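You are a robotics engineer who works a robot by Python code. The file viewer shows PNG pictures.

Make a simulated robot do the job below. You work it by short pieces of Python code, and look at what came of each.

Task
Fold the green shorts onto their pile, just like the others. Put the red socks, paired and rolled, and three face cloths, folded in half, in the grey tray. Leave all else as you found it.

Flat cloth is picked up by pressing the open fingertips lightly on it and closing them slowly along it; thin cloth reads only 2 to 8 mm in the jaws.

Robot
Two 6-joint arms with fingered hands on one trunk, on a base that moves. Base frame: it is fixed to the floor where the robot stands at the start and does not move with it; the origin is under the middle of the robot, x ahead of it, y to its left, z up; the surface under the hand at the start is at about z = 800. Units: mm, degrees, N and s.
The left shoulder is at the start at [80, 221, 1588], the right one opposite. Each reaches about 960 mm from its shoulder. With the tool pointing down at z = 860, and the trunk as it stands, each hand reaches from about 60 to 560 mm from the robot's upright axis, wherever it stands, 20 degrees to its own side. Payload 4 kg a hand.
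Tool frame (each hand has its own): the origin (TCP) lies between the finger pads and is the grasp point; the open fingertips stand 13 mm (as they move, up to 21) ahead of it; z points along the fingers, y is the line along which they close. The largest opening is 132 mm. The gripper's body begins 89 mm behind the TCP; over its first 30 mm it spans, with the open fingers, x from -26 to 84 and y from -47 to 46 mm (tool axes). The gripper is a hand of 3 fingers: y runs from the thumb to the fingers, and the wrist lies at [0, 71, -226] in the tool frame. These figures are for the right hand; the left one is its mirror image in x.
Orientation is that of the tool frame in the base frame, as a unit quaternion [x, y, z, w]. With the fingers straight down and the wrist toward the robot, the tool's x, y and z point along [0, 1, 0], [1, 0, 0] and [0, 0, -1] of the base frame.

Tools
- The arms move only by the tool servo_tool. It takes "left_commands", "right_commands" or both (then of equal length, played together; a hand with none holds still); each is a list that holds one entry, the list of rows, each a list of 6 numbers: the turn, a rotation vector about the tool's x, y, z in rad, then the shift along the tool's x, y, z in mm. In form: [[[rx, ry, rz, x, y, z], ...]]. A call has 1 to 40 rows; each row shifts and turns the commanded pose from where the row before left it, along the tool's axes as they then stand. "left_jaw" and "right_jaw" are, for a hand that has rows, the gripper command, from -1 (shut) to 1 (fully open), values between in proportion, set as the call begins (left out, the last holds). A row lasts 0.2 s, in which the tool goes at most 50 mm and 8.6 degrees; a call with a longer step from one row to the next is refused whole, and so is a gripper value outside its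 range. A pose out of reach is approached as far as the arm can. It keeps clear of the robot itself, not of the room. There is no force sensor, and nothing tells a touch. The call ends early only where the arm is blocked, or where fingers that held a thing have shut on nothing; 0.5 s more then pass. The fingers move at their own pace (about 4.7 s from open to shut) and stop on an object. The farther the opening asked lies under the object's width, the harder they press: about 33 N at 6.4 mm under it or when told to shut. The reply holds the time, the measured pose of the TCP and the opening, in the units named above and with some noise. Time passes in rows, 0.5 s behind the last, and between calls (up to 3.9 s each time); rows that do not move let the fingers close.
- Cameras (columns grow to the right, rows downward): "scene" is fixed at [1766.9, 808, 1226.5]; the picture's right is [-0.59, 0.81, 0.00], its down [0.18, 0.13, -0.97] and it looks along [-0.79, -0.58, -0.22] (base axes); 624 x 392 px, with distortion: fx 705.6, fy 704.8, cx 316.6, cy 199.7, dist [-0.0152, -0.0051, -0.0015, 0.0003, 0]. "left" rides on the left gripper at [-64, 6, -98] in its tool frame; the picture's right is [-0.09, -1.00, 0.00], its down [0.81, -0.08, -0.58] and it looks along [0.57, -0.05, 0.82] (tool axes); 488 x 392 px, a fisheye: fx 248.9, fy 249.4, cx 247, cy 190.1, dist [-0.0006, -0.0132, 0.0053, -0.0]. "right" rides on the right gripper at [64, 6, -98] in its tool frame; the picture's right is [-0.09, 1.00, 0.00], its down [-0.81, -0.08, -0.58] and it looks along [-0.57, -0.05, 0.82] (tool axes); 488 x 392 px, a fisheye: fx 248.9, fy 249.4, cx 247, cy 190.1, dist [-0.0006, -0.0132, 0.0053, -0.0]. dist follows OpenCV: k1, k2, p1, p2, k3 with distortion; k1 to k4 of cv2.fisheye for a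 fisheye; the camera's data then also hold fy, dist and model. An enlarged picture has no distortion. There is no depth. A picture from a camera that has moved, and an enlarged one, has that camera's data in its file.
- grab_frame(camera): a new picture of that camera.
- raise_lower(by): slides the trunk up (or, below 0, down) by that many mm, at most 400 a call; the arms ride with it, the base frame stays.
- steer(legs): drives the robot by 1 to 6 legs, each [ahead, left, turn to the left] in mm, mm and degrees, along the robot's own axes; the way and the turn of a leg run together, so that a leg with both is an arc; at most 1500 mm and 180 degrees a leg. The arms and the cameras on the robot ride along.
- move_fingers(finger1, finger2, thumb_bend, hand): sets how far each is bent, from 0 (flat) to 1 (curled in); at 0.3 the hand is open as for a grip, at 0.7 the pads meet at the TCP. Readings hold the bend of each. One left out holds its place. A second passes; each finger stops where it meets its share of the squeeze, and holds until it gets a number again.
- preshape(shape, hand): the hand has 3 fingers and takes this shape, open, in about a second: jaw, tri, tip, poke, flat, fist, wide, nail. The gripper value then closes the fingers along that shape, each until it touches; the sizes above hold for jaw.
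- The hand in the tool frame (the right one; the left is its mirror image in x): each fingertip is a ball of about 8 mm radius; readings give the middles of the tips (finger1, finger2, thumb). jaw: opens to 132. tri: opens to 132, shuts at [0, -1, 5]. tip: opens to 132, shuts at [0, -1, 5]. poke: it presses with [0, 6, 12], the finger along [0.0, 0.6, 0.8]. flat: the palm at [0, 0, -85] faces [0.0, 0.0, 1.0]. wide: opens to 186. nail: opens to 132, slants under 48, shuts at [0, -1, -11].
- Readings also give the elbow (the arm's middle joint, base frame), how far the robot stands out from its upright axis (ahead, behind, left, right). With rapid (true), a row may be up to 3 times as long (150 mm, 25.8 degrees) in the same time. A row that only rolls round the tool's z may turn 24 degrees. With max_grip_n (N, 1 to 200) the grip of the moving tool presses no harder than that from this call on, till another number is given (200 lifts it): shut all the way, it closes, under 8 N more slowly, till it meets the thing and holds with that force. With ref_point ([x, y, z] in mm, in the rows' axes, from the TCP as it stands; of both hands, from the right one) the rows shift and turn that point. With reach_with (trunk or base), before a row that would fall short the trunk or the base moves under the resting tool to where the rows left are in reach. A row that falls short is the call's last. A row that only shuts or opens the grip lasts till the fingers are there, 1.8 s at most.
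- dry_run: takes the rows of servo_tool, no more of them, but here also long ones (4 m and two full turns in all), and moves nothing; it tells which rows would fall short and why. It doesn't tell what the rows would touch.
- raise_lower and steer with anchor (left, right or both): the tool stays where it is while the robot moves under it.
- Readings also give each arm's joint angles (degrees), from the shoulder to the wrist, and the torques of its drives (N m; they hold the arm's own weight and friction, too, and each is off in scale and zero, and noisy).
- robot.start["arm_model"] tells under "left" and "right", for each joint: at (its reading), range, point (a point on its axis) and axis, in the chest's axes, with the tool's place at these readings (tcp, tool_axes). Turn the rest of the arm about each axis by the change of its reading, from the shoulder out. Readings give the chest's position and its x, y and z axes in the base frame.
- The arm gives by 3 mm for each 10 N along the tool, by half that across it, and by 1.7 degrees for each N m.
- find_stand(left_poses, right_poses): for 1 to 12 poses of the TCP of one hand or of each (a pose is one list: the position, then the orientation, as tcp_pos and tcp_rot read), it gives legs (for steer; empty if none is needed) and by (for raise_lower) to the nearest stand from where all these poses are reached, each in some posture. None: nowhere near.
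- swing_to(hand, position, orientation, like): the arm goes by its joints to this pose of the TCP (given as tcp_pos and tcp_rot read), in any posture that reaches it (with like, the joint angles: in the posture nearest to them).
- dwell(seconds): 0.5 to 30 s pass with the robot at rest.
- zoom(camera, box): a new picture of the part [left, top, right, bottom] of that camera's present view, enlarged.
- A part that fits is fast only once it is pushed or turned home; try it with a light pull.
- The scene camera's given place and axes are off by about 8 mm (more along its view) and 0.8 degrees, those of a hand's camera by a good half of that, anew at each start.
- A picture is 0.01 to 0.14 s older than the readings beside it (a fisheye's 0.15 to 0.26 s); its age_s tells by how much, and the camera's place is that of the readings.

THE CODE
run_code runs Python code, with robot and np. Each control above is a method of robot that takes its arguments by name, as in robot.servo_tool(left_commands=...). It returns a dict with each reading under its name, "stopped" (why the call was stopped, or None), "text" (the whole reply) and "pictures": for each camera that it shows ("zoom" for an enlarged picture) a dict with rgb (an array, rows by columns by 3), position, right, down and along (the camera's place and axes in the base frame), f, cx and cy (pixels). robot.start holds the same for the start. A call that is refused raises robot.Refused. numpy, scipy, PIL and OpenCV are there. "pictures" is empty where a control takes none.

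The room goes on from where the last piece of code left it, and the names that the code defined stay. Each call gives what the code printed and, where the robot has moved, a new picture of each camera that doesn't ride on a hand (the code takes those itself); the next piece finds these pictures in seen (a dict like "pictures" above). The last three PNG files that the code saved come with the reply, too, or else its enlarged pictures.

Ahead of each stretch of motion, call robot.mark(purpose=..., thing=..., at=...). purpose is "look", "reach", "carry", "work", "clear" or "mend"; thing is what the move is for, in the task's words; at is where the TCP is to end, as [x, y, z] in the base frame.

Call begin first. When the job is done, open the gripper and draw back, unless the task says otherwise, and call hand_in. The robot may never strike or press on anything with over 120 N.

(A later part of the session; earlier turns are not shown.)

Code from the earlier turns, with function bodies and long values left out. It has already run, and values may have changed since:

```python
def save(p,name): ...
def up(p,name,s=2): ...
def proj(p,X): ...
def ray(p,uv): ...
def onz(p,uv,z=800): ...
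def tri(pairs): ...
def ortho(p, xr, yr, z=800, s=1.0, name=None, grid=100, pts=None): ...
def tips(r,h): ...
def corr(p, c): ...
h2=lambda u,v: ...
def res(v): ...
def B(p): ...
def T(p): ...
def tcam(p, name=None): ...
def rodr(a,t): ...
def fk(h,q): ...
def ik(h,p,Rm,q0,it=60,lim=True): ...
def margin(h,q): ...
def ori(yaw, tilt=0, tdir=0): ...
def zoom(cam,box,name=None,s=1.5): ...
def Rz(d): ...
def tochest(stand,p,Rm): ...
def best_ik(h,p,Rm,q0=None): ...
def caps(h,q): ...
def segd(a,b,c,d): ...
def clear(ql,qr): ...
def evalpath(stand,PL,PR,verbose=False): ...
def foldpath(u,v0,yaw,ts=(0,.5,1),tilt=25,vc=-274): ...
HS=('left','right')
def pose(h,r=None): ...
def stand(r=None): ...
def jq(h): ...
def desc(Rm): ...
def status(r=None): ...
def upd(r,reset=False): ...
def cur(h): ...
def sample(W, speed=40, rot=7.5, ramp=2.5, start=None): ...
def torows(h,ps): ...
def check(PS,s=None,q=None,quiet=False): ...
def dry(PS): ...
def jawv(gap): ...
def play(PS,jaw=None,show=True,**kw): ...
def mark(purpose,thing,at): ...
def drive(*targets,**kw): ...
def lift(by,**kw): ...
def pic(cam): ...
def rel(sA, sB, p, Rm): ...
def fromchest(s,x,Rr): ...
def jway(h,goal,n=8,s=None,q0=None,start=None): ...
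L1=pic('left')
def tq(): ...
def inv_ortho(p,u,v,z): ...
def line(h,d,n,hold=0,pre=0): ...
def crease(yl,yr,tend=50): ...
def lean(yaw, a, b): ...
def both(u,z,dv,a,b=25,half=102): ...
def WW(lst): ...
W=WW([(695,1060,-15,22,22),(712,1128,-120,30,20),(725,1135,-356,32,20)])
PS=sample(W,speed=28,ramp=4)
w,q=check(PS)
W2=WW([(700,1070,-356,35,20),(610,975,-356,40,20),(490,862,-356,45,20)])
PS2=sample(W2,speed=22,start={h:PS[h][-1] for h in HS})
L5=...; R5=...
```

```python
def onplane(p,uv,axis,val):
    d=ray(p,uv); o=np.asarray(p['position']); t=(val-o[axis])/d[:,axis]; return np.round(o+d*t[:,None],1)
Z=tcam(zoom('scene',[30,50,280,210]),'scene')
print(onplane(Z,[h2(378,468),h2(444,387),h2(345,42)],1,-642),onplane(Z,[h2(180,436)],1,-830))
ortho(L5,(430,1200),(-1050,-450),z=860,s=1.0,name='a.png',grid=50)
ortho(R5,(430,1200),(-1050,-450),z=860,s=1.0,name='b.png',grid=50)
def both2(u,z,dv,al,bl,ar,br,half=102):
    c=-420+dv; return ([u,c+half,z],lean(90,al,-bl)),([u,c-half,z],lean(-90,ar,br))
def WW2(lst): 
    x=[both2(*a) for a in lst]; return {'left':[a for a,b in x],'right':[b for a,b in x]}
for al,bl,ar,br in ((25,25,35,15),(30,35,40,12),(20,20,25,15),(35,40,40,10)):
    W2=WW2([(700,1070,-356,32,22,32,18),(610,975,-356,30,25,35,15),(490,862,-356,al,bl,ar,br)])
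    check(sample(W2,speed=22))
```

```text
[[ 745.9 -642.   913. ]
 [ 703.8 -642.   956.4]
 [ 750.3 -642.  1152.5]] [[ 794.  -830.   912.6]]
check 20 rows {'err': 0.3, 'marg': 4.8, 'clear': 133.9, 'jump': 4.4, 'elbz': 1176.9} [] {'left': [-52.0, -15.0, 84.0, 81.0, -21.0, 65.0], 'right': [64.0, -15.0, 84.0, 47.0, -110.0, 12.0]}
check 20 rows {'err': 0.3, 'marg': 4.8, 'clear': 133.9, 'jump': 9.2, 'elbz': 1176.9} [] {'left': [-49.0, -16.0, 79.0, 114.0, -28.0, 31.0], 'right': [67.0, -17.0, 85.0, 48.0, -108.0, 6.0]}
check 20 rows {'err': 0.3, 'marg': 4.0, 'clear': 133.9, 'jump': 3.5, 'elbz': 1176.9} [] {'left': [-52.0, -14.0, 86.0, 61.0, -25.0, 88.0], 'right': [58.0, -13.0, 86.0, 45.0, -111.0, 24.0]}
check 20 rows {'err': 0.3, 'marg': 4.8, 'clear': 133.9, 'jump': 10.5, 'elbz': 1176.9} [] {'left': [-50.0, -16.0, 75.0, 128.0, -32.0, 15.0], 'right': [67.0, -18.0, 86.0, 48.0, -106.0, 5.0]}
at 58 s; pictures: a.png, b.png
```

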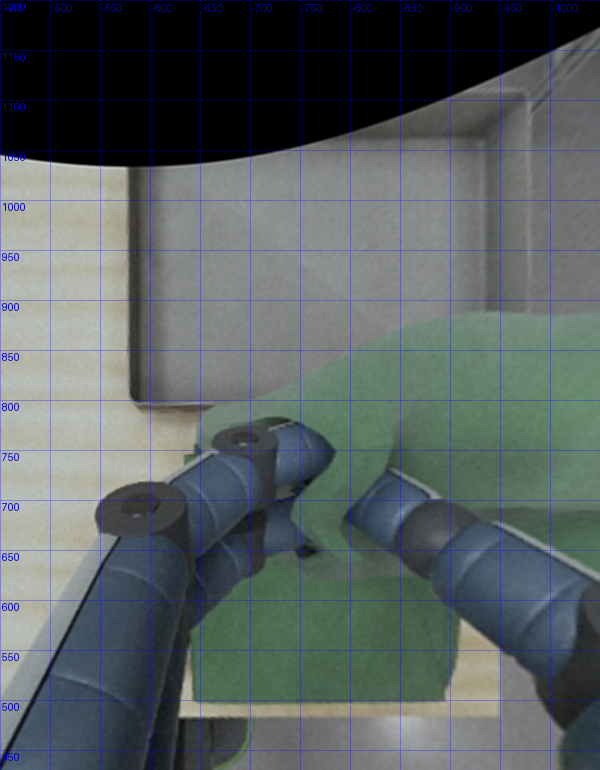

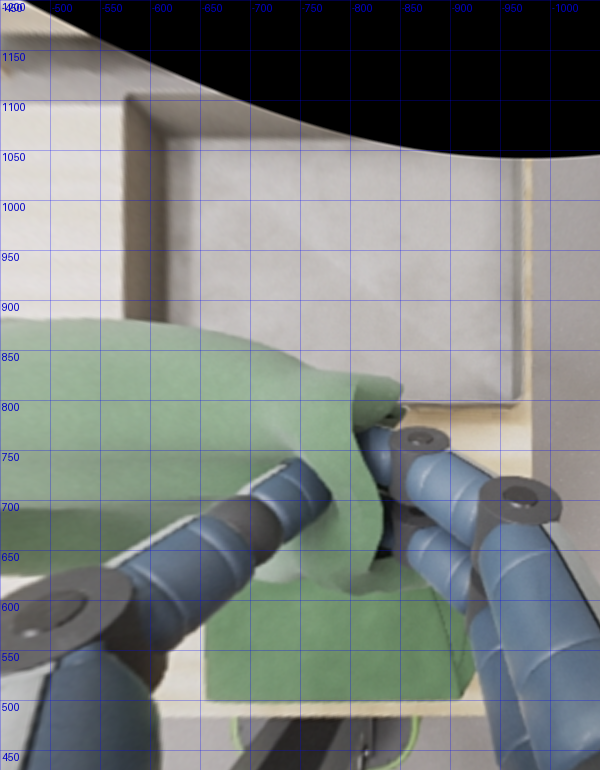

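```python
W2=WW2([(722,1072,-356,33,22,33,18),(698,1024,-356,32,23,34,17),(650,998,-356,31,24,35,16),(605,968,-356,30,25,35,15)])
PS=sample(W2,speed=18);w,_=check(PS)
if w['err']<3:
    play(PS)
    L5=pic('left');R5=pic('right');up(L5,'l.png');up(R5,'r.png');zoom('scene',[60,90,230,200],'z1.png',2);
```

```text
check 16 rows {'err': 0.3, 'marg': 4.9, 'clear': 134.0, 'jump': 2.8, 'elbz': 1176.9} [] {'left': [-38.0, -10.0, 97.0, 57.0, -38.0, 86.0], 'right': [45.0, -10.0, 98.0, 60.0, -106.0, 40.0]}
t 62.2 stopped None stand [ 179.1 -552.9    0.1 1553.6]
  left [ 605.2 -677.3  969.9] ori 89.8 36.9 -39 gap 3.3 q [-38. -10.  97.  57. -38.  85.] tipz [968.1 958.2 970.9]
  right [ 604.9 -878.9  967.7] ori -89.8 36.9 22 gap 0.4 q [  45.  -10.   99.   60. -106.   41.] tipz [969.6 955.5 967.1]
at 62 s; pictures: scene, l.png, r.png, z1.png
```

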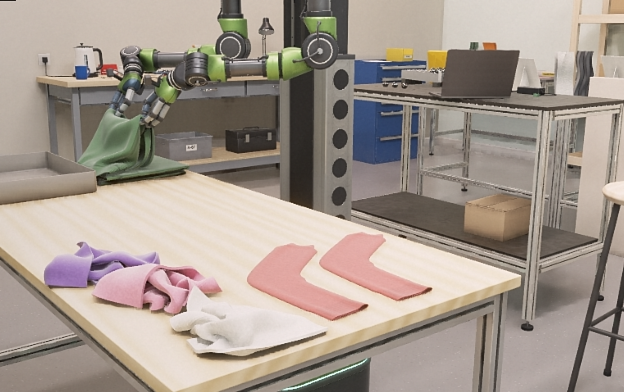

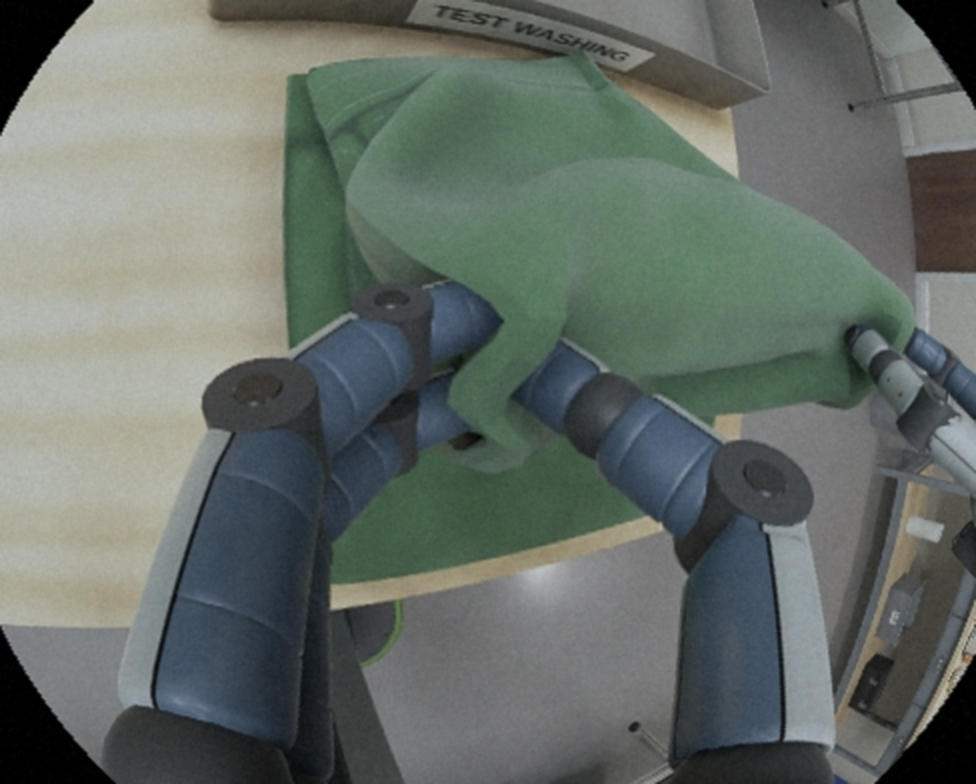

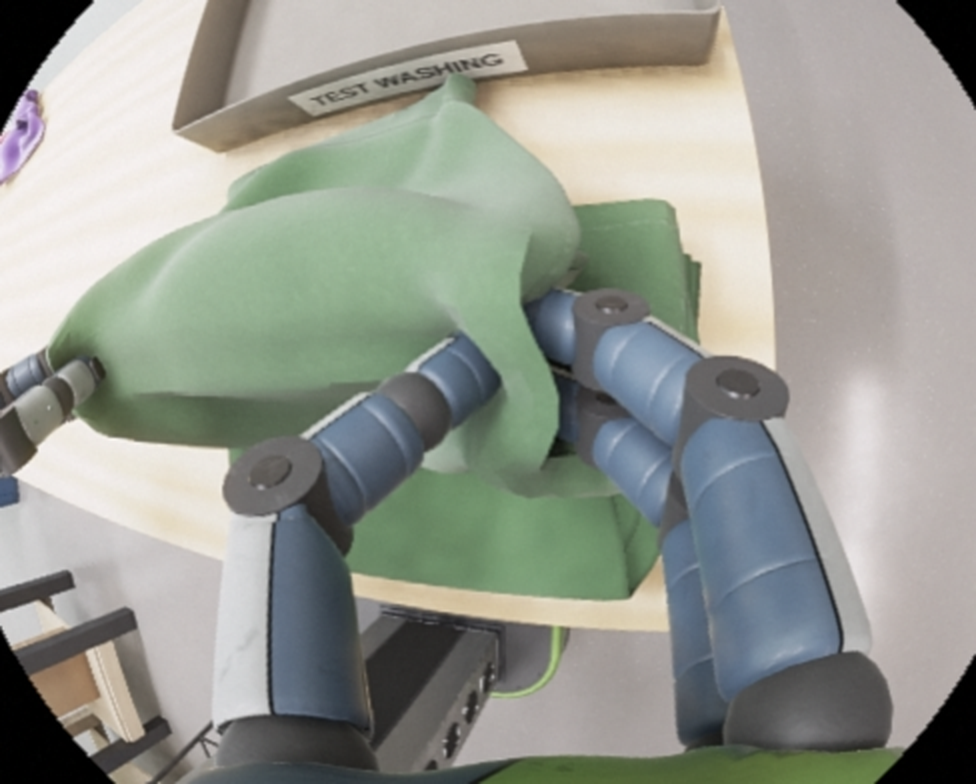

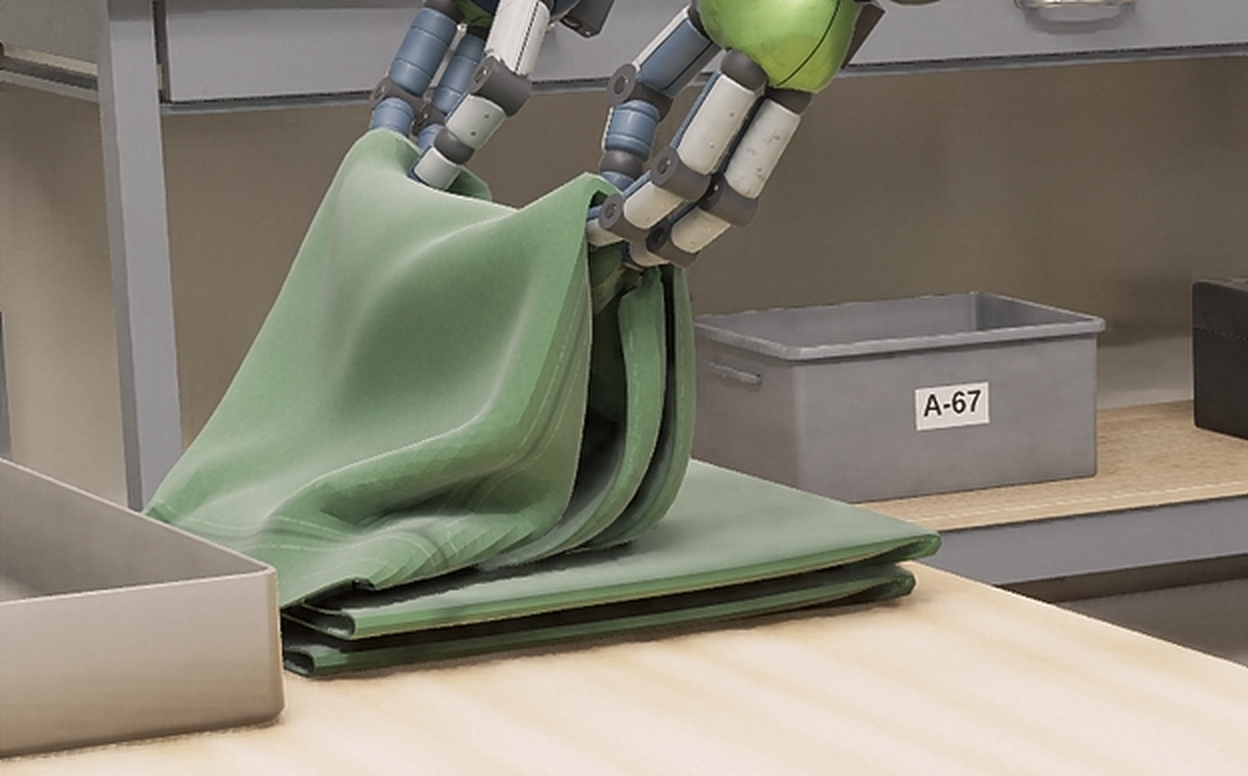

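```python
W2=WW2([(545,928,-354,28,25,35,15),(497,885,-352,26,25,35,15),(486,866,-352,26,25,35,15)])
PS=sample(W2,speed=16);w,_=check(PS);d=dry(PS)
if w['err']<3 and 'every row' in d['text']:
    play(PS)
    L5=pic('left');R5=pic('right');up(L5,'l.png');up(R5,'r.png');zoom('scene',[70,110,220,200],'z1.png',2);
```

```text
check 13 rows {'err': 0.3, 'marg': 3.8, 'clear': 133.8, 'jump': 4.3, 'elbz': 1177.8} [] {'left': [-53.0, -17.0, 86.0, 81.0, -20.0, 65.0], 'right': [65.0, -16.0, 86.0, 47.0, -111.0, 12.0]}
dry: every row is in reach
left fingertips at the last pose, as now bent (base frame): [[306.0, -775.0, 864.0], [284.0, -769.0, 856.0], [289.0, -784.0, 868.0]]
right fingertips at the last pose, as now bent (base frame): [[249.0, -981.0, 867.0], [231.0, -974.0, 853.0], [241.0, -963.0, 865.0]]
t 65.4 stopped None stand [ 179.2 -552.9    0.1 1553.6]
  left [ 486.6 -673.1  868.8] ori 90.2 34.2 -44 gap 3.3 q [-53. -17.  86.  81. -20.  66.] tipz [866.  857.7 869.9]
  right [ 485.8 -874.7  866.7] ori -89.9 37.0 21 gap 0.4 q [  65.  -16.   87.   48. -111.   13.] tipz [868.7 854.5 866.1]
at 65 s; pictures: scene, l.png, r.png, z1.png
```

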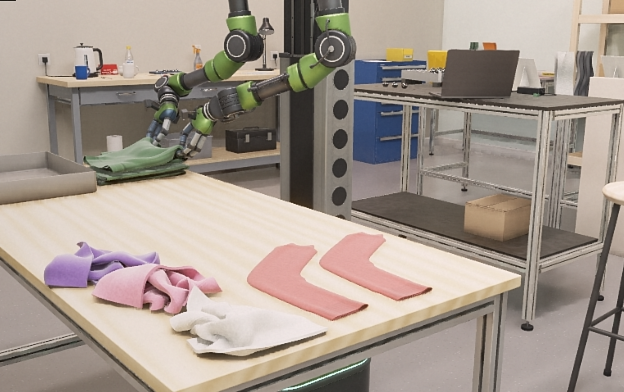

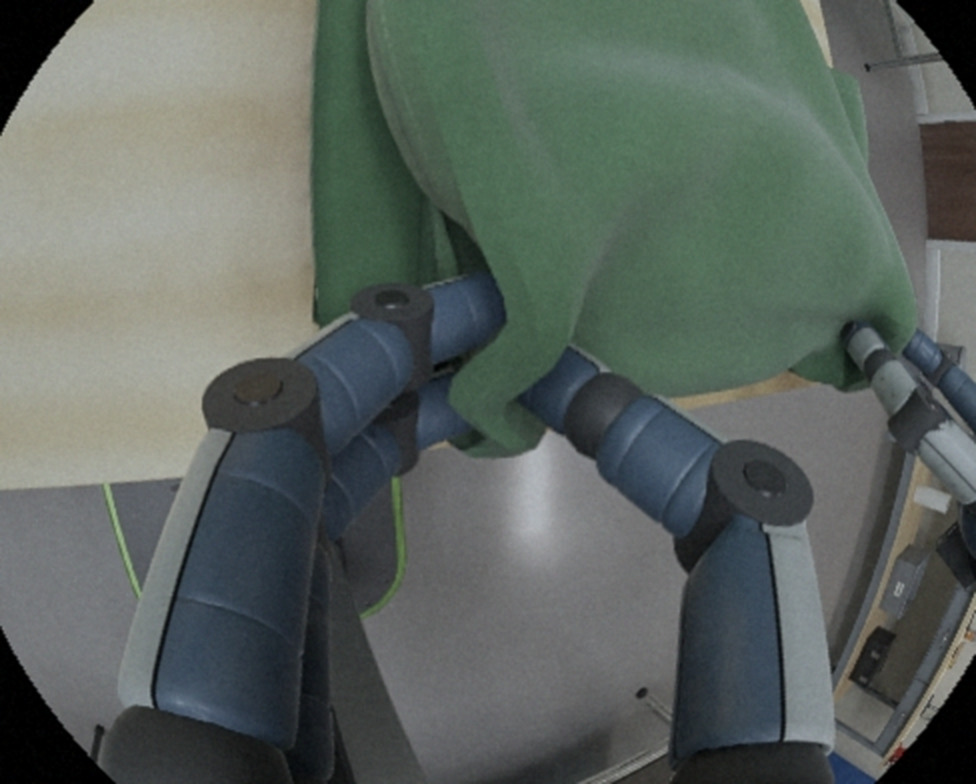

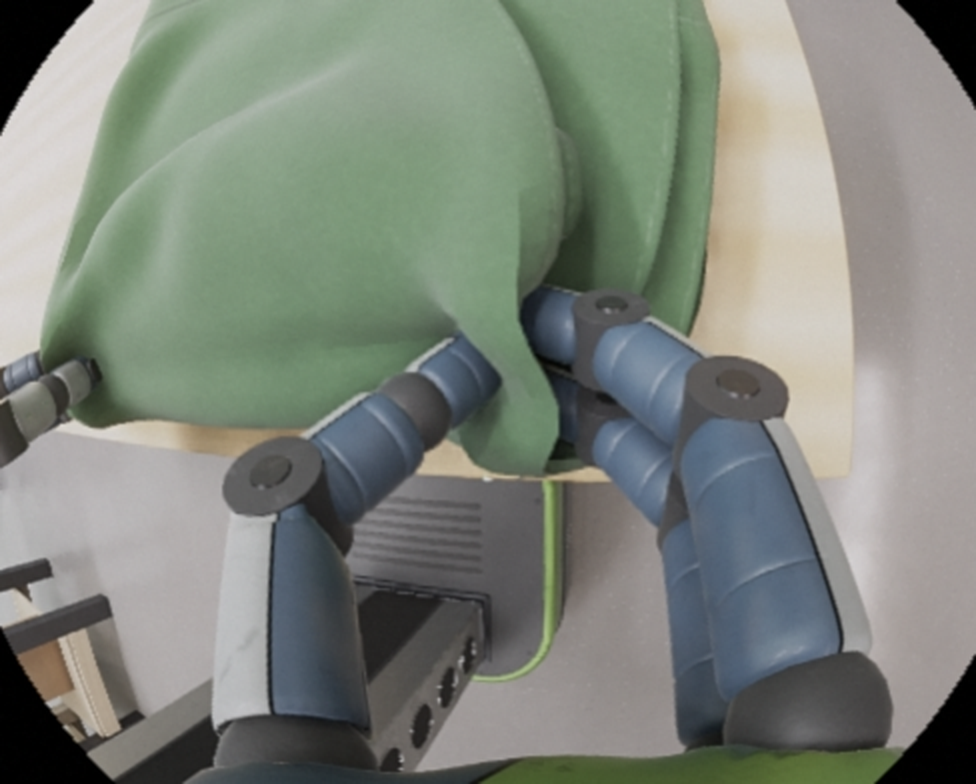

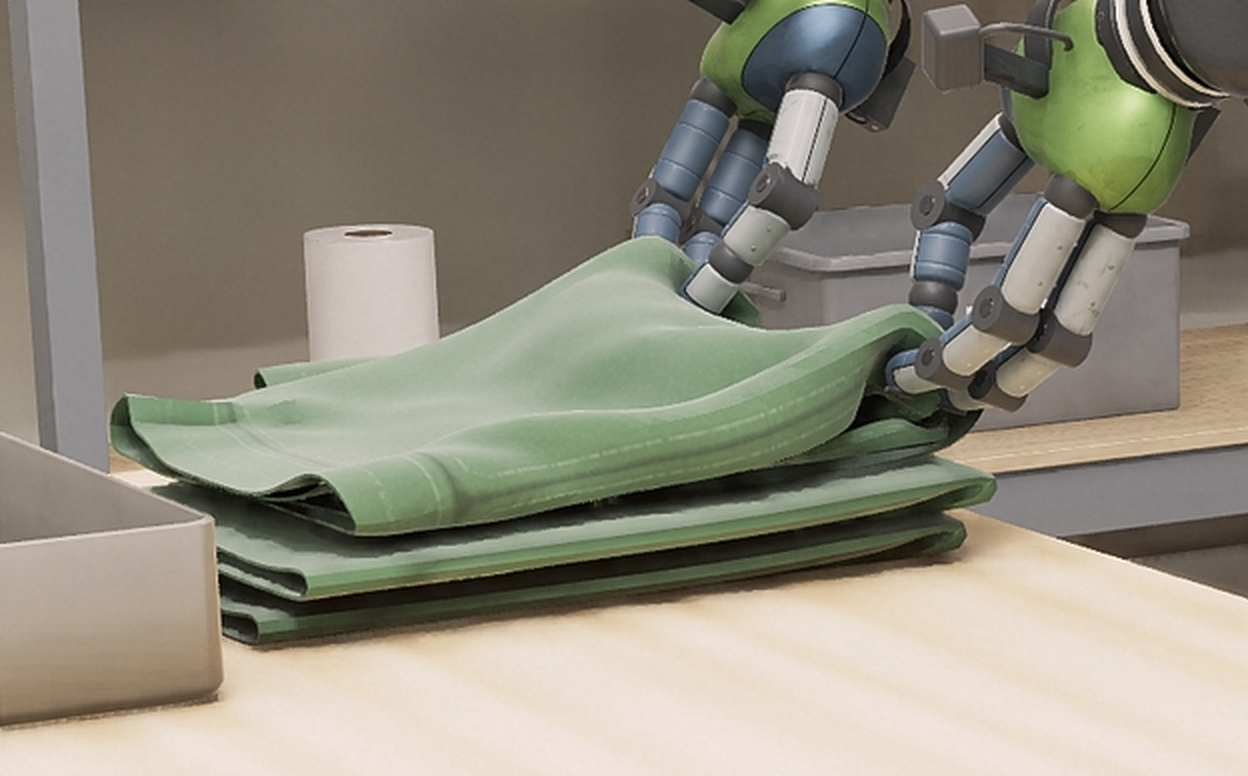

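```python
mark('clear','green shorts',[500,-570,950])
W={'left':[([487,-652,868],lean(90,26,-20))],'right':[([487,-897,868],lean(-90,35,8))]}
PS=sample(W,speed=2.8,ramp=0.5);w,q=check(PS)
W2={'left':[([490,-612,872],lean(90,22,-10)),([520,-585,950],lean(90,15,-8))],'right':[([490,-940,872],lean(-90,32,-2)),([525,-950,950],lean(-90,32,-5))]}
PS2=sample(W2,speed=20,start={h:PS[h][-1] for h in HS});w2,q=check(PS2,q=q)
if max(w['err'],w2['err'])<3:
    play({h:PS[h]+PS2[h] for h in HS},jaw={'left':50,'right':50})
    L5=pic('left');R5=pic('right');up(L5,'l.png');up(R5,'r.png');zoom('scene',[70,110,220,200],'z1.png',2);
```

```text
check 9 rows {'err': 0.1, 'marg': 4.6, 'clear': 138.6, 'jump': 2.2, 'elbz': 1183.1} [] {'left': [-53.0, -18.0, 89.0, 62.0, -19.0, 83.0], 'right': [66.0, -17.0, 89.0, 45.0, -107.0, 11.0]}
check 10 rows {'err': 0.3, 'marg': 8.0, 'clear': 180.4, 'jump': 8.6, 'elbz': 1182.5} [] {'left': [-37.0, -19.0, 110.0, 36.0, -55.0, 110.0], 'right': [58.0, -16.0, 106.0, 44.0, -106.0, 27.0]}
t 70.5 stopped None stand [ 179.1 -552.9    0.1 1553.6]
  left [ 519.6 -585.8  950.9] ori 90.0 16.8 -27 gap 51.4 q [-37. -20. 111.  36. -55. 110.] tipz [943.9 939.1 951.6]
  right [ 525.7 -952.   949.5] ori -90.1 31.9 -8 gap 50.3 q [  58.  -16.  107.   44. -106.   27.] tipz [953.8 941.3 943.3]
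at 70 s; pictures: scene, l.png, r.png, z1.png
```

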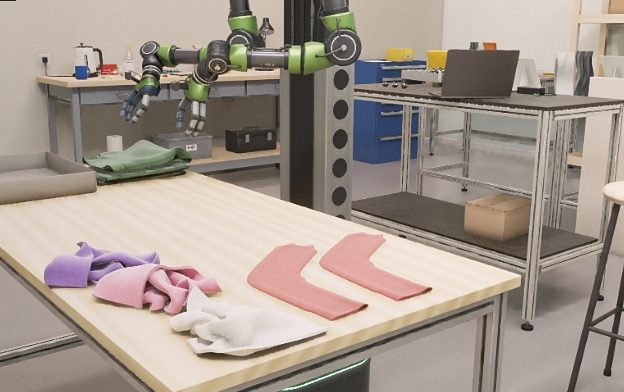

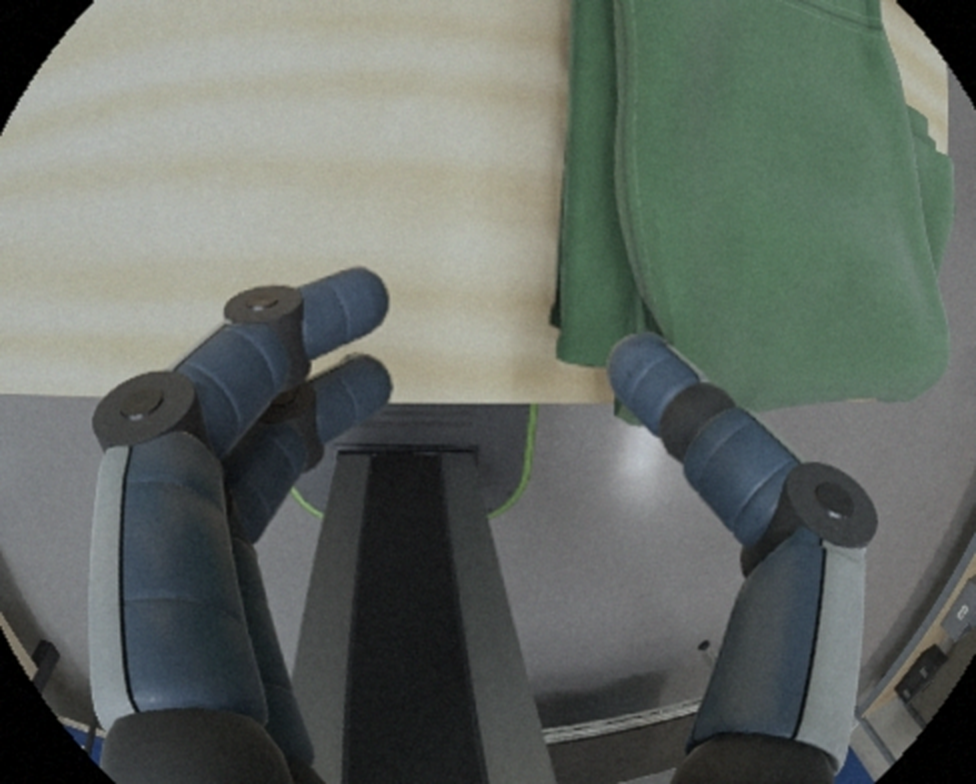

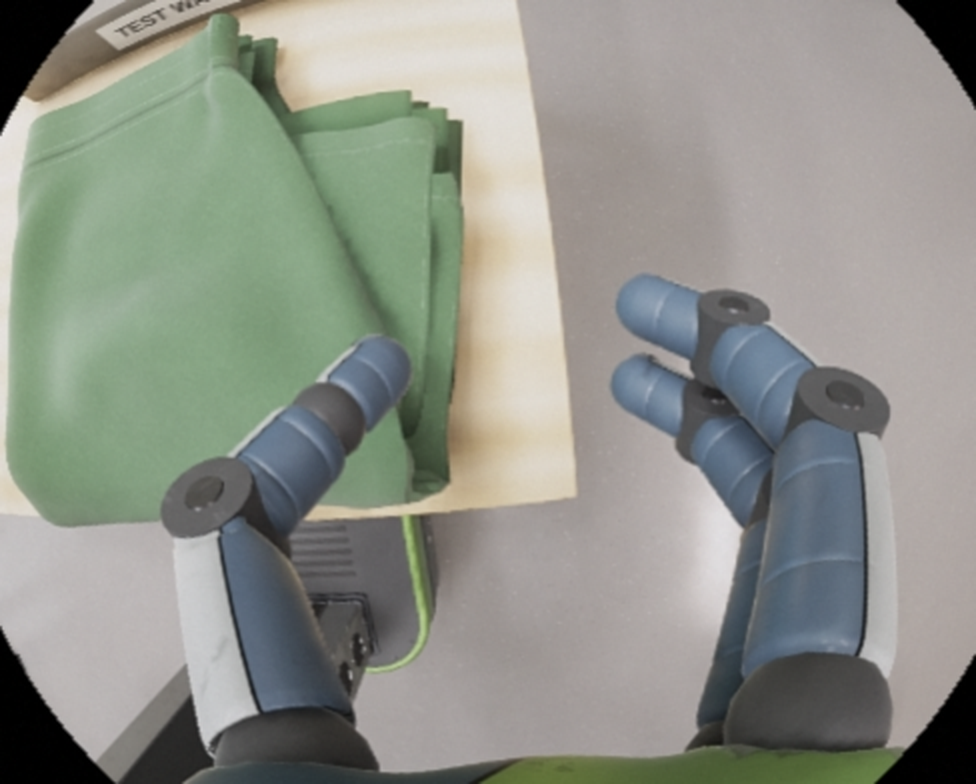

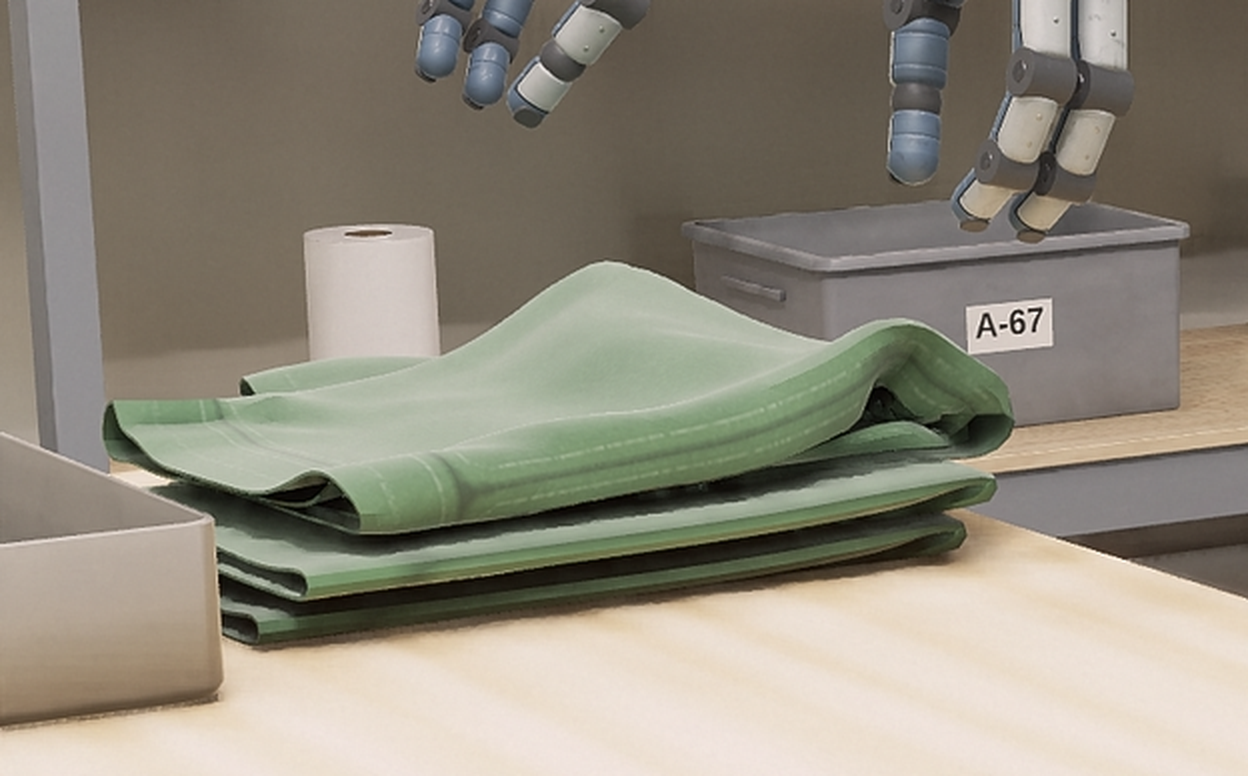

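```python
ortho(L5,(400,820),(-1000,-560),z=855,s=1.8,name='a.png',grid=50)
ortho(R5,(400,820),(-1000,-560),z=855,s=1.8,name='b.png',grid=50)
Z=tcam(zoom('scene',[70,110,220,200]),'scene')
print(onplane(Z,[h2(895,320),h2(1013,420),h2(360,528),h2(700,410)],1,-660),onplane(Z,[h2(608,262)],1,-890))
zoom('right',[0,0,260,280],'z2.png',2);
```

```text
[[ 511.  -660.   888.5]
 [ 464.5 -660.   847.2]
 [ 716.  -660.   834.9]
 [ 588.6 -660.   863.2]] [[ 515.8 -890.   882.1]]
at 70 s; pictures: a.png, b.png, z2.png
```

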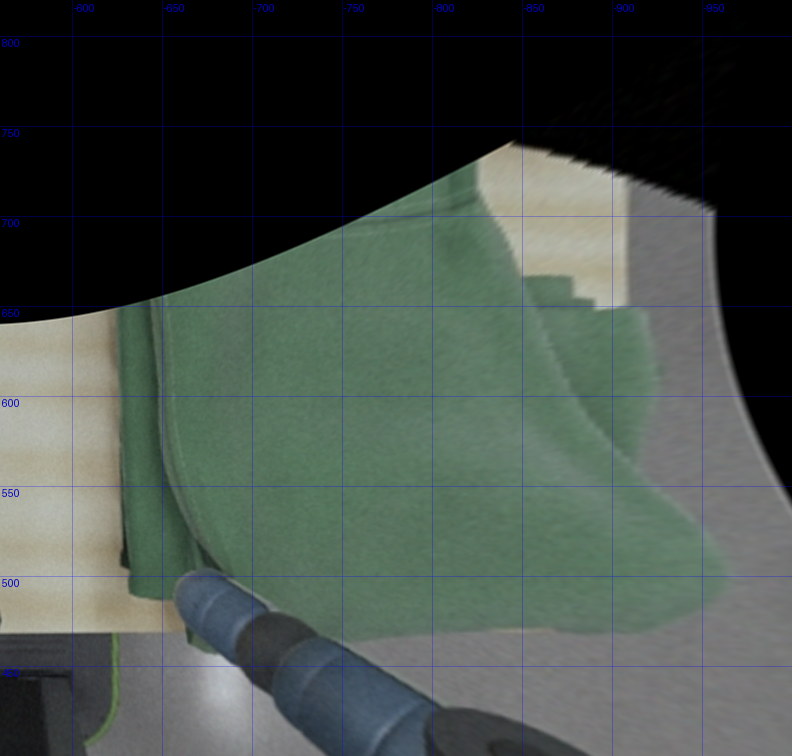

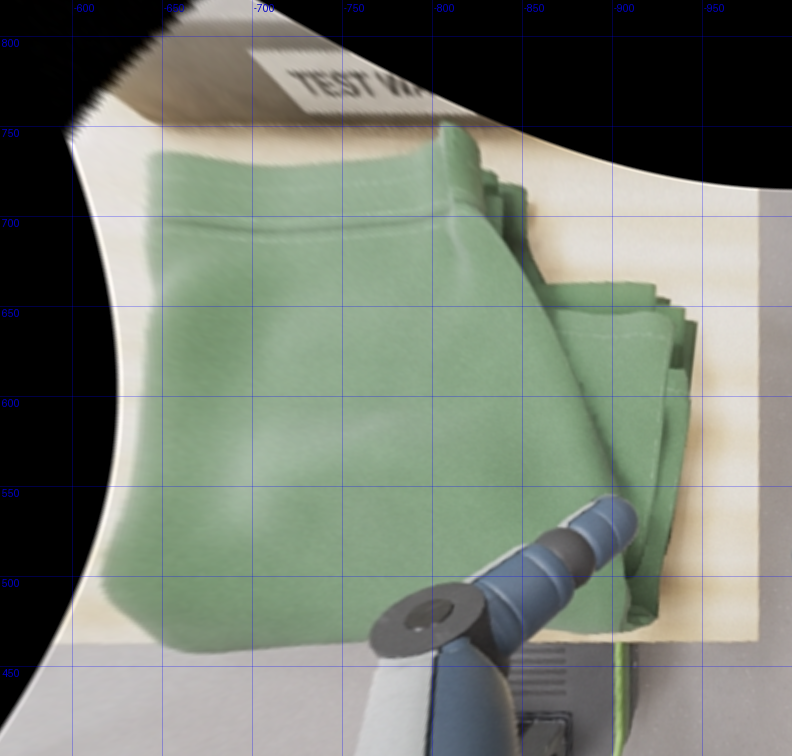

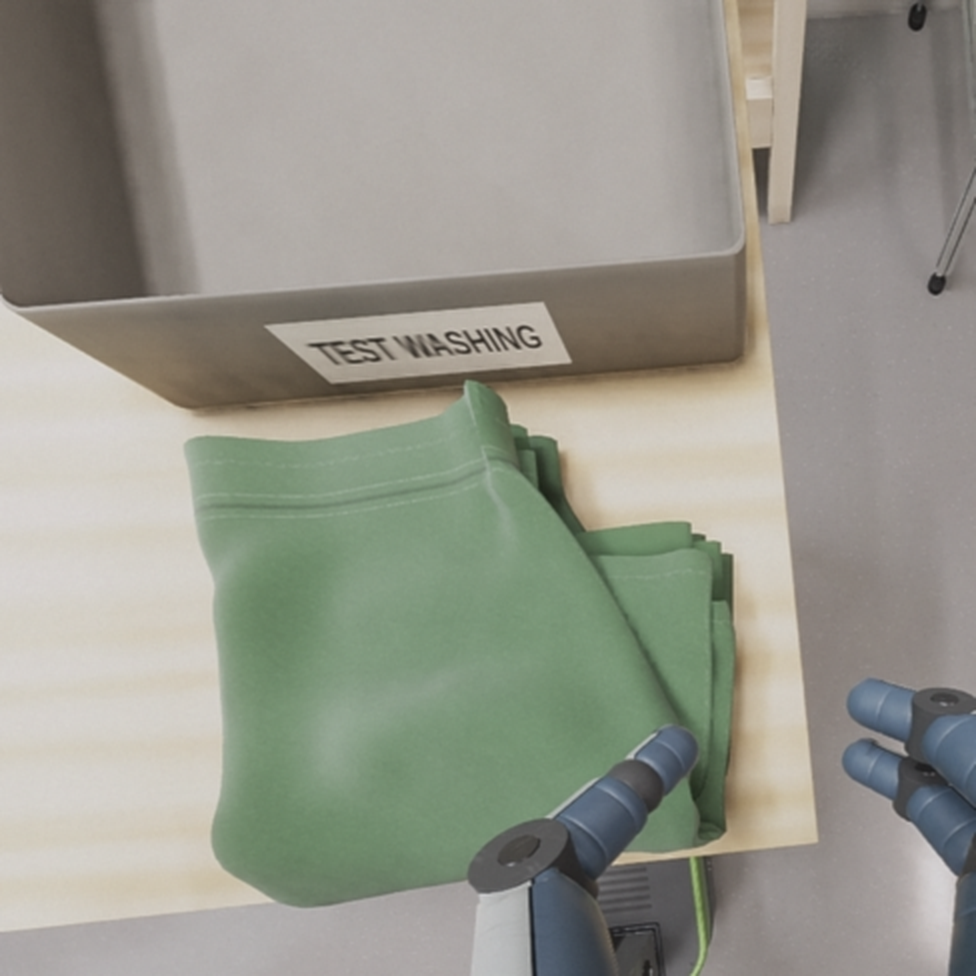

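```python
mark('work','green shorts',[512,-680,866])
OL=lean(90,12,-8);OR=lean(-90,18,0)
W={'left':[([515,-680,935],OL),([510,-702,895],OL),([508,-696,870],OL),([508,-672,866],OL),([508,-664,866],OL)],
   'right':[([515,-880,935],OR),([510,-862,895],OR),([508,-868,870],OR),([508,-890,866],OR),([508,-897,866],OR)]}
PS=sample(W,speed=18);w,q=check(PS);d=dry(PS)
if w['err']<3 and 'every row' in d['text']:
    play(PS,jaw={'left':14,'right':14});tq()
    zoom('scene',[70,110,220,200],'z1.png',2)
    mark('clear','green shorts',[560,-600,960])
    W={'left':[([510,-660,900],OL),([560,-600,965],lean(90,15,-5))],'right':[([510,-900,900],OR),([570,-880,965],lean(-90,25,0))]}
    PS=sample(W,speed=30);w,q=check(PS)
    if w['err']<3:
        play(PS)
        zoom('scene',[70,110,220,200],'z2.png',2);R5=pic('right');up(R5,'r.png')
```

```text
check 14 rows {'err': 0.3, 'marg': 9.1, 'clear': 78.8, 'jump': 3.7, 'elbz': 1176.9} [] {'left': [-49.0, -9.0, 88.0, 36.0, -40.0, 114.0], 'right': [48.0, -16.0, 95.0, 38.0, -100.0, 35.0]}
dry: every row is in reach
left fingertips at the last pose, as now bent (base frame): [[336.0, -748.0, 860.0], [313.0, -742.0, 855.0], [306.0, -809.0, 868.0]]
right fingertips at the last pose, as now bent (base frame): [[256.0, -1037.0, 865.0], [235.0, -1030.0, 857.0], [263.0, -968.0, 862.0]]
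t 73.8 stopped None stand [ 179.1 -552.9    0.1 1553.6]
  left [ 508.  -665.7  866.4] ori 90.3 14.5 -33 gap 13.3 q [-49.  -9.  88.  36. -40. 114.] tipz [862.2 856.6 863.3]
  right [ 508.2 -898.6  865.8] ori -90.0 17.9 0 gap 13.3 q [  48.  -16.   95.   38. -100.   36.] tipz [864.9 857.9 862.8]
   left tq [0.63 3.38 4.98 0.02 0.25 0.33] tips [[-11.6, 15.1, 4.7], [12.2, 14.5, 5.4], [0.2, -17.4, 5.6]] bend [0.66, 0.66, 0.66]
   right tq [-0.14  2.14  8.69  0.57 -0.26  0.01] tips [[12.7, 15.6, 5.1], [-12.1, 13.7, 4.4], [0.3, -15.2, 3.2]] bend [0.66, 0.66, 0.66]
check 8 rows {'err': 0.1, 'marg': 9.1, 'clear': 151.5, 'jump': 4.8, 'elbz': 1177.4} [] {'left': [-37.0, -12.0, 108.0, 32.0, -60.0, 114.0], 'right': [40.0, -16.0, 110.0, 46.0, -102.0, 48.0]}
t 75.9 stopped None stand [ 179.1 -552.9    0.1 1553.6]
  left [ 560.4 -600.4  965.4] ori 90.0 15.8 -19 gap 14.1 q [-36. -12. 108.  32. -60. 113.] tipz [962.5 955.8 962.5]
  right [ 570.4 -881.9  964.7] ori -89.7 24.8 1 gap 13.3 q [  40.  -16.  110.   46. -102.   48.] tipz [965.4 955.6 962. ]
at 76 s; pictures: scene, z1.png, z2.png, r.png
```

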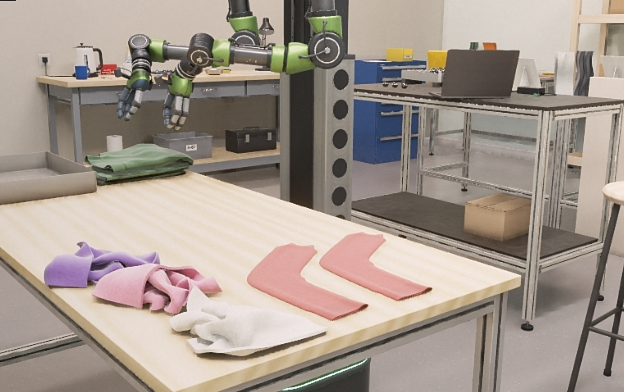

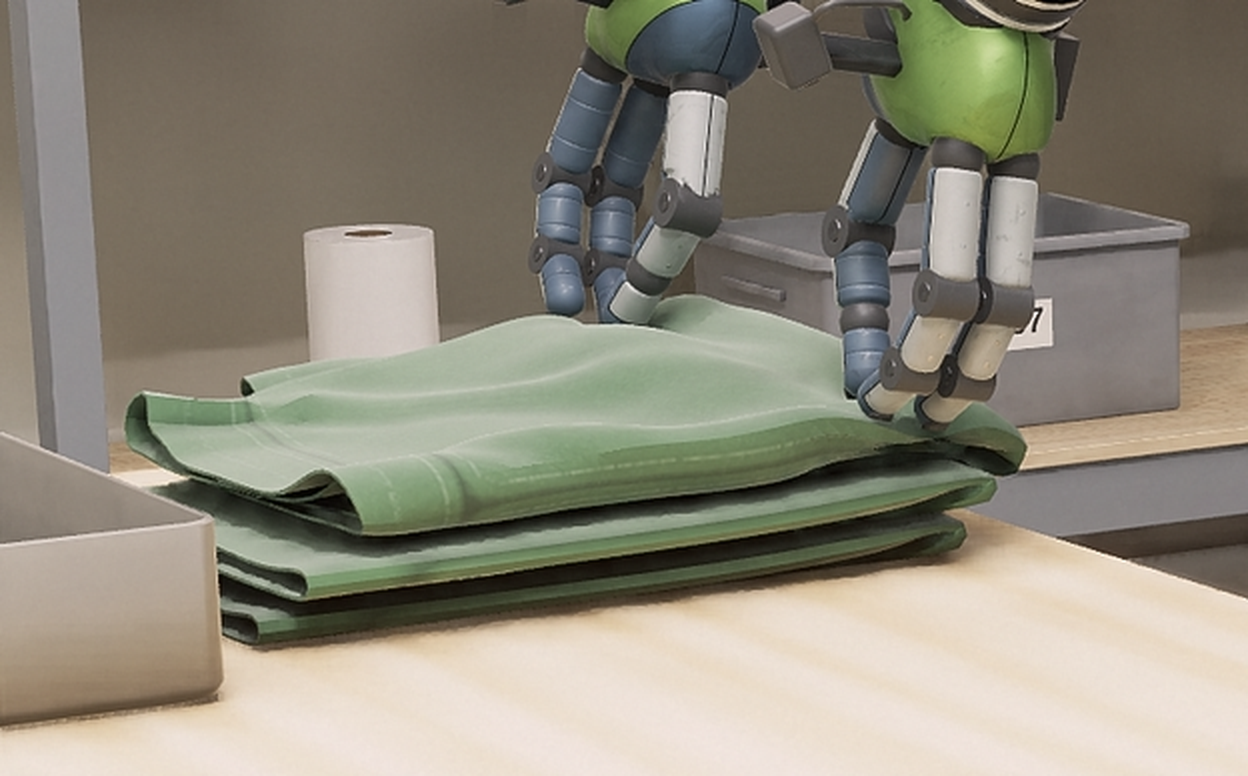

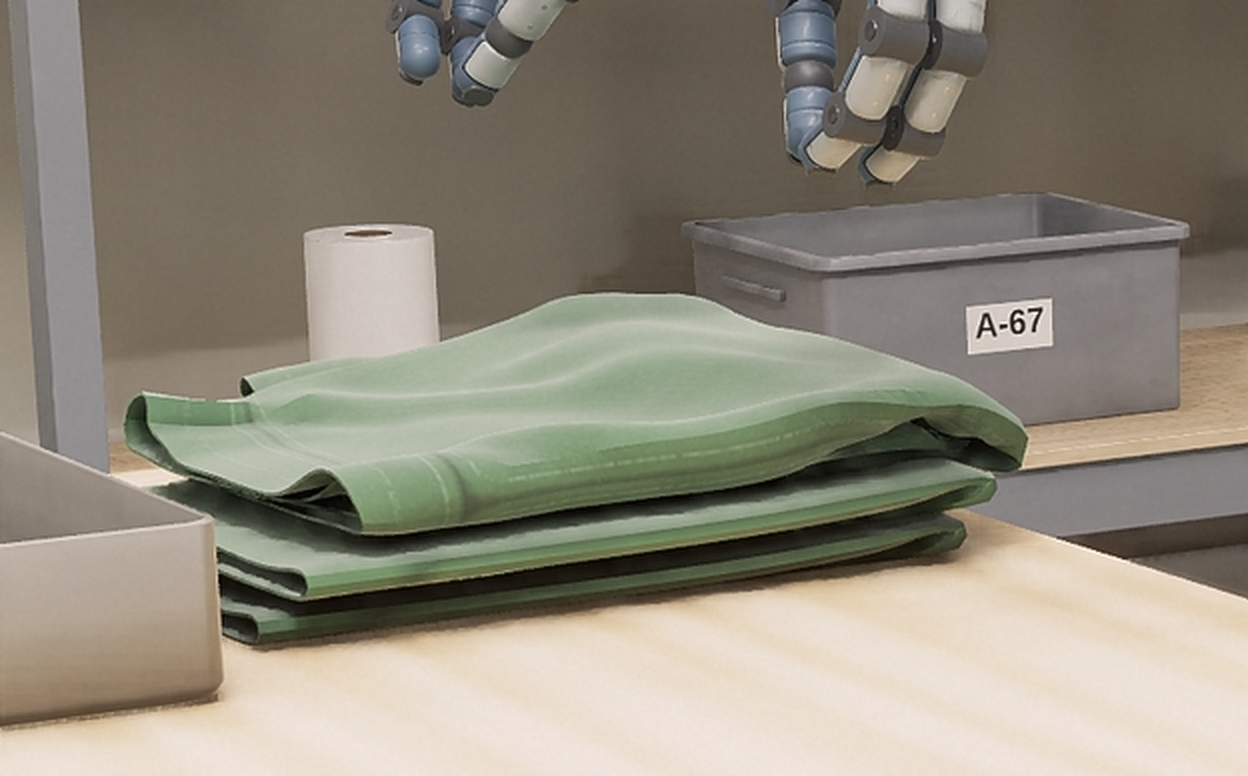

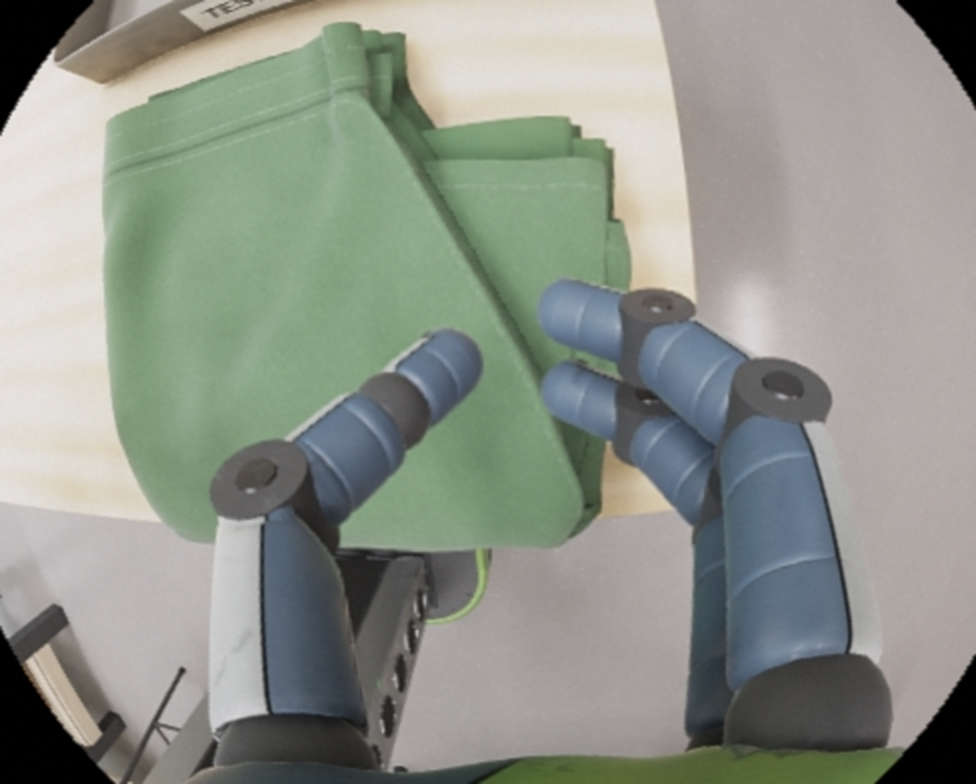

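```python
print('leg feet',onz(L1,[h2(365,3),h2(920,130)],10))
def dirv(a): return np.array([np.cos(np.radians(a)),np.sin(np.radians(a)),0])
def rollori(d,yawoff,ph):
    # rolling along heading d; ph<0: wrist behind, ph>0: wrist ahead
    return ori(d+yawoff,-ph,d)
def evalone(h,s,P):
    q=None;m=999;ez=9999;jump=0
    for p,Rm in P:
        q2,e=best_ik(h,*tochest(s,p,Rm),q)
        if e>1: return None
        if q is not None: jump=max(jump,np.abs(q2-q).max())
        q=q2;m=min(m,margin(h,q).min());ez=min(ez,fk(h,q)[3][2][2]+s[3])
    return round(m),round(jump),round(ez)
out=[]
for h in HS:
 for yo in (0,180):
  for s_ in [(u0,v0,hd,zc_) for u0 in (180,250) for v0 in (0,110) for hd in (-20,0,20) for zc_ in (1400,1480,1550)]:
    rs=[]
    for c,d in (((690,185),36),((790,260),40),((820,330),92),((820,450),92)):
        rs.append(evalone(h,s_,[(np.array([*c,835])+dirv(d)*ph*0.5,rollori(d,yo,ph)) for ph in (-40,-20,0,20,40,55)]))
        if rs[-1] is None: break
    if rs[-1] is not None: out.append((min(r[0] for r in rs),max(r[1] for r in rs),min(r[2] for r in rs),h,yo,s_))
for o_ in sorted(out,reverse=True)[:20]: print(o_)
```

```text
leg feet [[ 481.4  495.2   10. ]
 [ 501.2 -968.6   10. ]]
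(8, 26, 1103, 'left', 180, (250, 110, -20, 1480))
(7, 35, 1023, 'left', 180, (250, 0, -20, 1400))
(7, 29, 1023, 'left', 180, (180, 110, -20, 1400))
(4, 27, 1023, 'left', 180, (250, 110, 0, 1400))
(2, 25, 1023, 'left', 180, (250, 110, -20, 1400))
at 76 s; pictures: none, as the robot has not moved
```

```python
def scan(h,yo,s_,steps,phs=(-40,-20,0,20,40,55)):
    return [evalone(h,s_,[(np.array([*c,835])+dirv(d)*ph*0.5,rollori(d,yo,ph)) for ph in phs]) for c,d in steps]
stepsB=(((690,185),36),((790,260),40),((820,330),92),((820,450),92))
stepsA=(((510,200),33),((630,280),35),((675,330),88),((678,450),88))
for nm,steps in (('B',stepsB),('A',stepsA)):
  for h,yo,s_ in (('left',180,(250,110,-20,1480)),('left',180,(250,110,-10,1450)),('left',180,(200,110,0,1450)),('left',0,(250,110,0,1550)),('right',0,(250,110,0,1550)),('right',180,(250,110,0,1480)),('left',180,(100,200,0,1450)),('left',180,(100,250,-15,1480))):
    print(nm,h,yo,s_,scan(h,yo,s_,steps))
s_=(250,110,-10,1450)
for c,d in stepsB:
    q=None
    for ph in (-45,0,55):
        q,e=best_ik('left',*tochest(s_,np.array([*c,835])+dirv(d)*ph*0.5,rollori(d,180,ph)),q);print(c,ph,q.round(),round(e))
```

```text
B left 180 (250, 110, -20, 1480) [(18, 22, 1104), (22, 26, 1103), (8, 26, 1112), (20, 22, 1114)]
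B left 180 (250, 110, -10, 1450) [(19, 23, 1074), (25, 27, 1073), (6, 27, 1090), (17, 21, 1092)]
B left 180 (200, 110, 0, 1450) [(29, 25, 1075), None, None, None]
B left 0 (250, 110, 0, 1550) [None, None, None, None]
B right 0 (250, 110, 0, 1550) [None, None, None, None]
B right 180 (250, 110, 0, 1480) [None, None, None, None]
B left 180 (100, 200, 0, 1450) [None, None, None, None]
B left 180 (100, 250, -15, 1480) [None, None, None, None]
A left 180 (250, 110, -20, 1480) [None, (14, 35, 1104), None, (18, 22, 1103)]
A left 180 (250, 110, -10, 1450) [None, (15, 28, 1073), None, (14, 21, 1073)]
A left 180 (200, 110, 0, 1450) [(6, 22, 1073), (20, 26, 1074), (2, 21, 1077), (16, 21, 1077)]
A left 0 (250, 110, 0, 1550) [None, None, None, None]
A right 0 (250, 110, 0, 1550) [None, None, None, None]
A right 180 (250, 110, 0, 1480) [(9, 194, 1105), None, None, None]
A left 180 (100, 200, 0, 1450) [(18, 21, 1074), None, None, (14, 35, 1108)]
A left 180 (100, 250, -15, 1480) [(11, 21, 1104), (30, 28, 1105), None, (10, 31, 1118)]
(690, 185) -45 [-53.  -9.  83. -83. -97. -73.] 0
(690, 185) 0 [ -23.  -10.  104.  -37.  -80. -109.] 0
(690, 185) 55 [   6.   14.   70.    9.  -96. -140.] 0
(790, 260) -45 [-30.  -6.  80. -88. -79. -75.] 0
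(790, 260) 0 [  -5.   -0.   94.  -34.  -72. -120.] 0
(790, 260) 55 [  16.   34.   38.    8.  -85. -147.] 0
(820, 330) -45 [ -15.   34.   23.  -70. -110.  -52.] 0
(820, 330) 0 [  3.  12.  79. -40. -97. -84.] 0
(820, 330) 55 [  33.   18.   65.   14.  -88. -112.] 0
(820, 450) -45 [  -2.   21.   45.  -80. -101.  -65.] 0
(820, 450) 0 [ 18.  12.  79. -40. -87. -95.] 0
(820, 450) 55 [  45.   30.   45.   13.  -84. -125.] 0
at 76 s; pictures: none, as the robot has not moved
```

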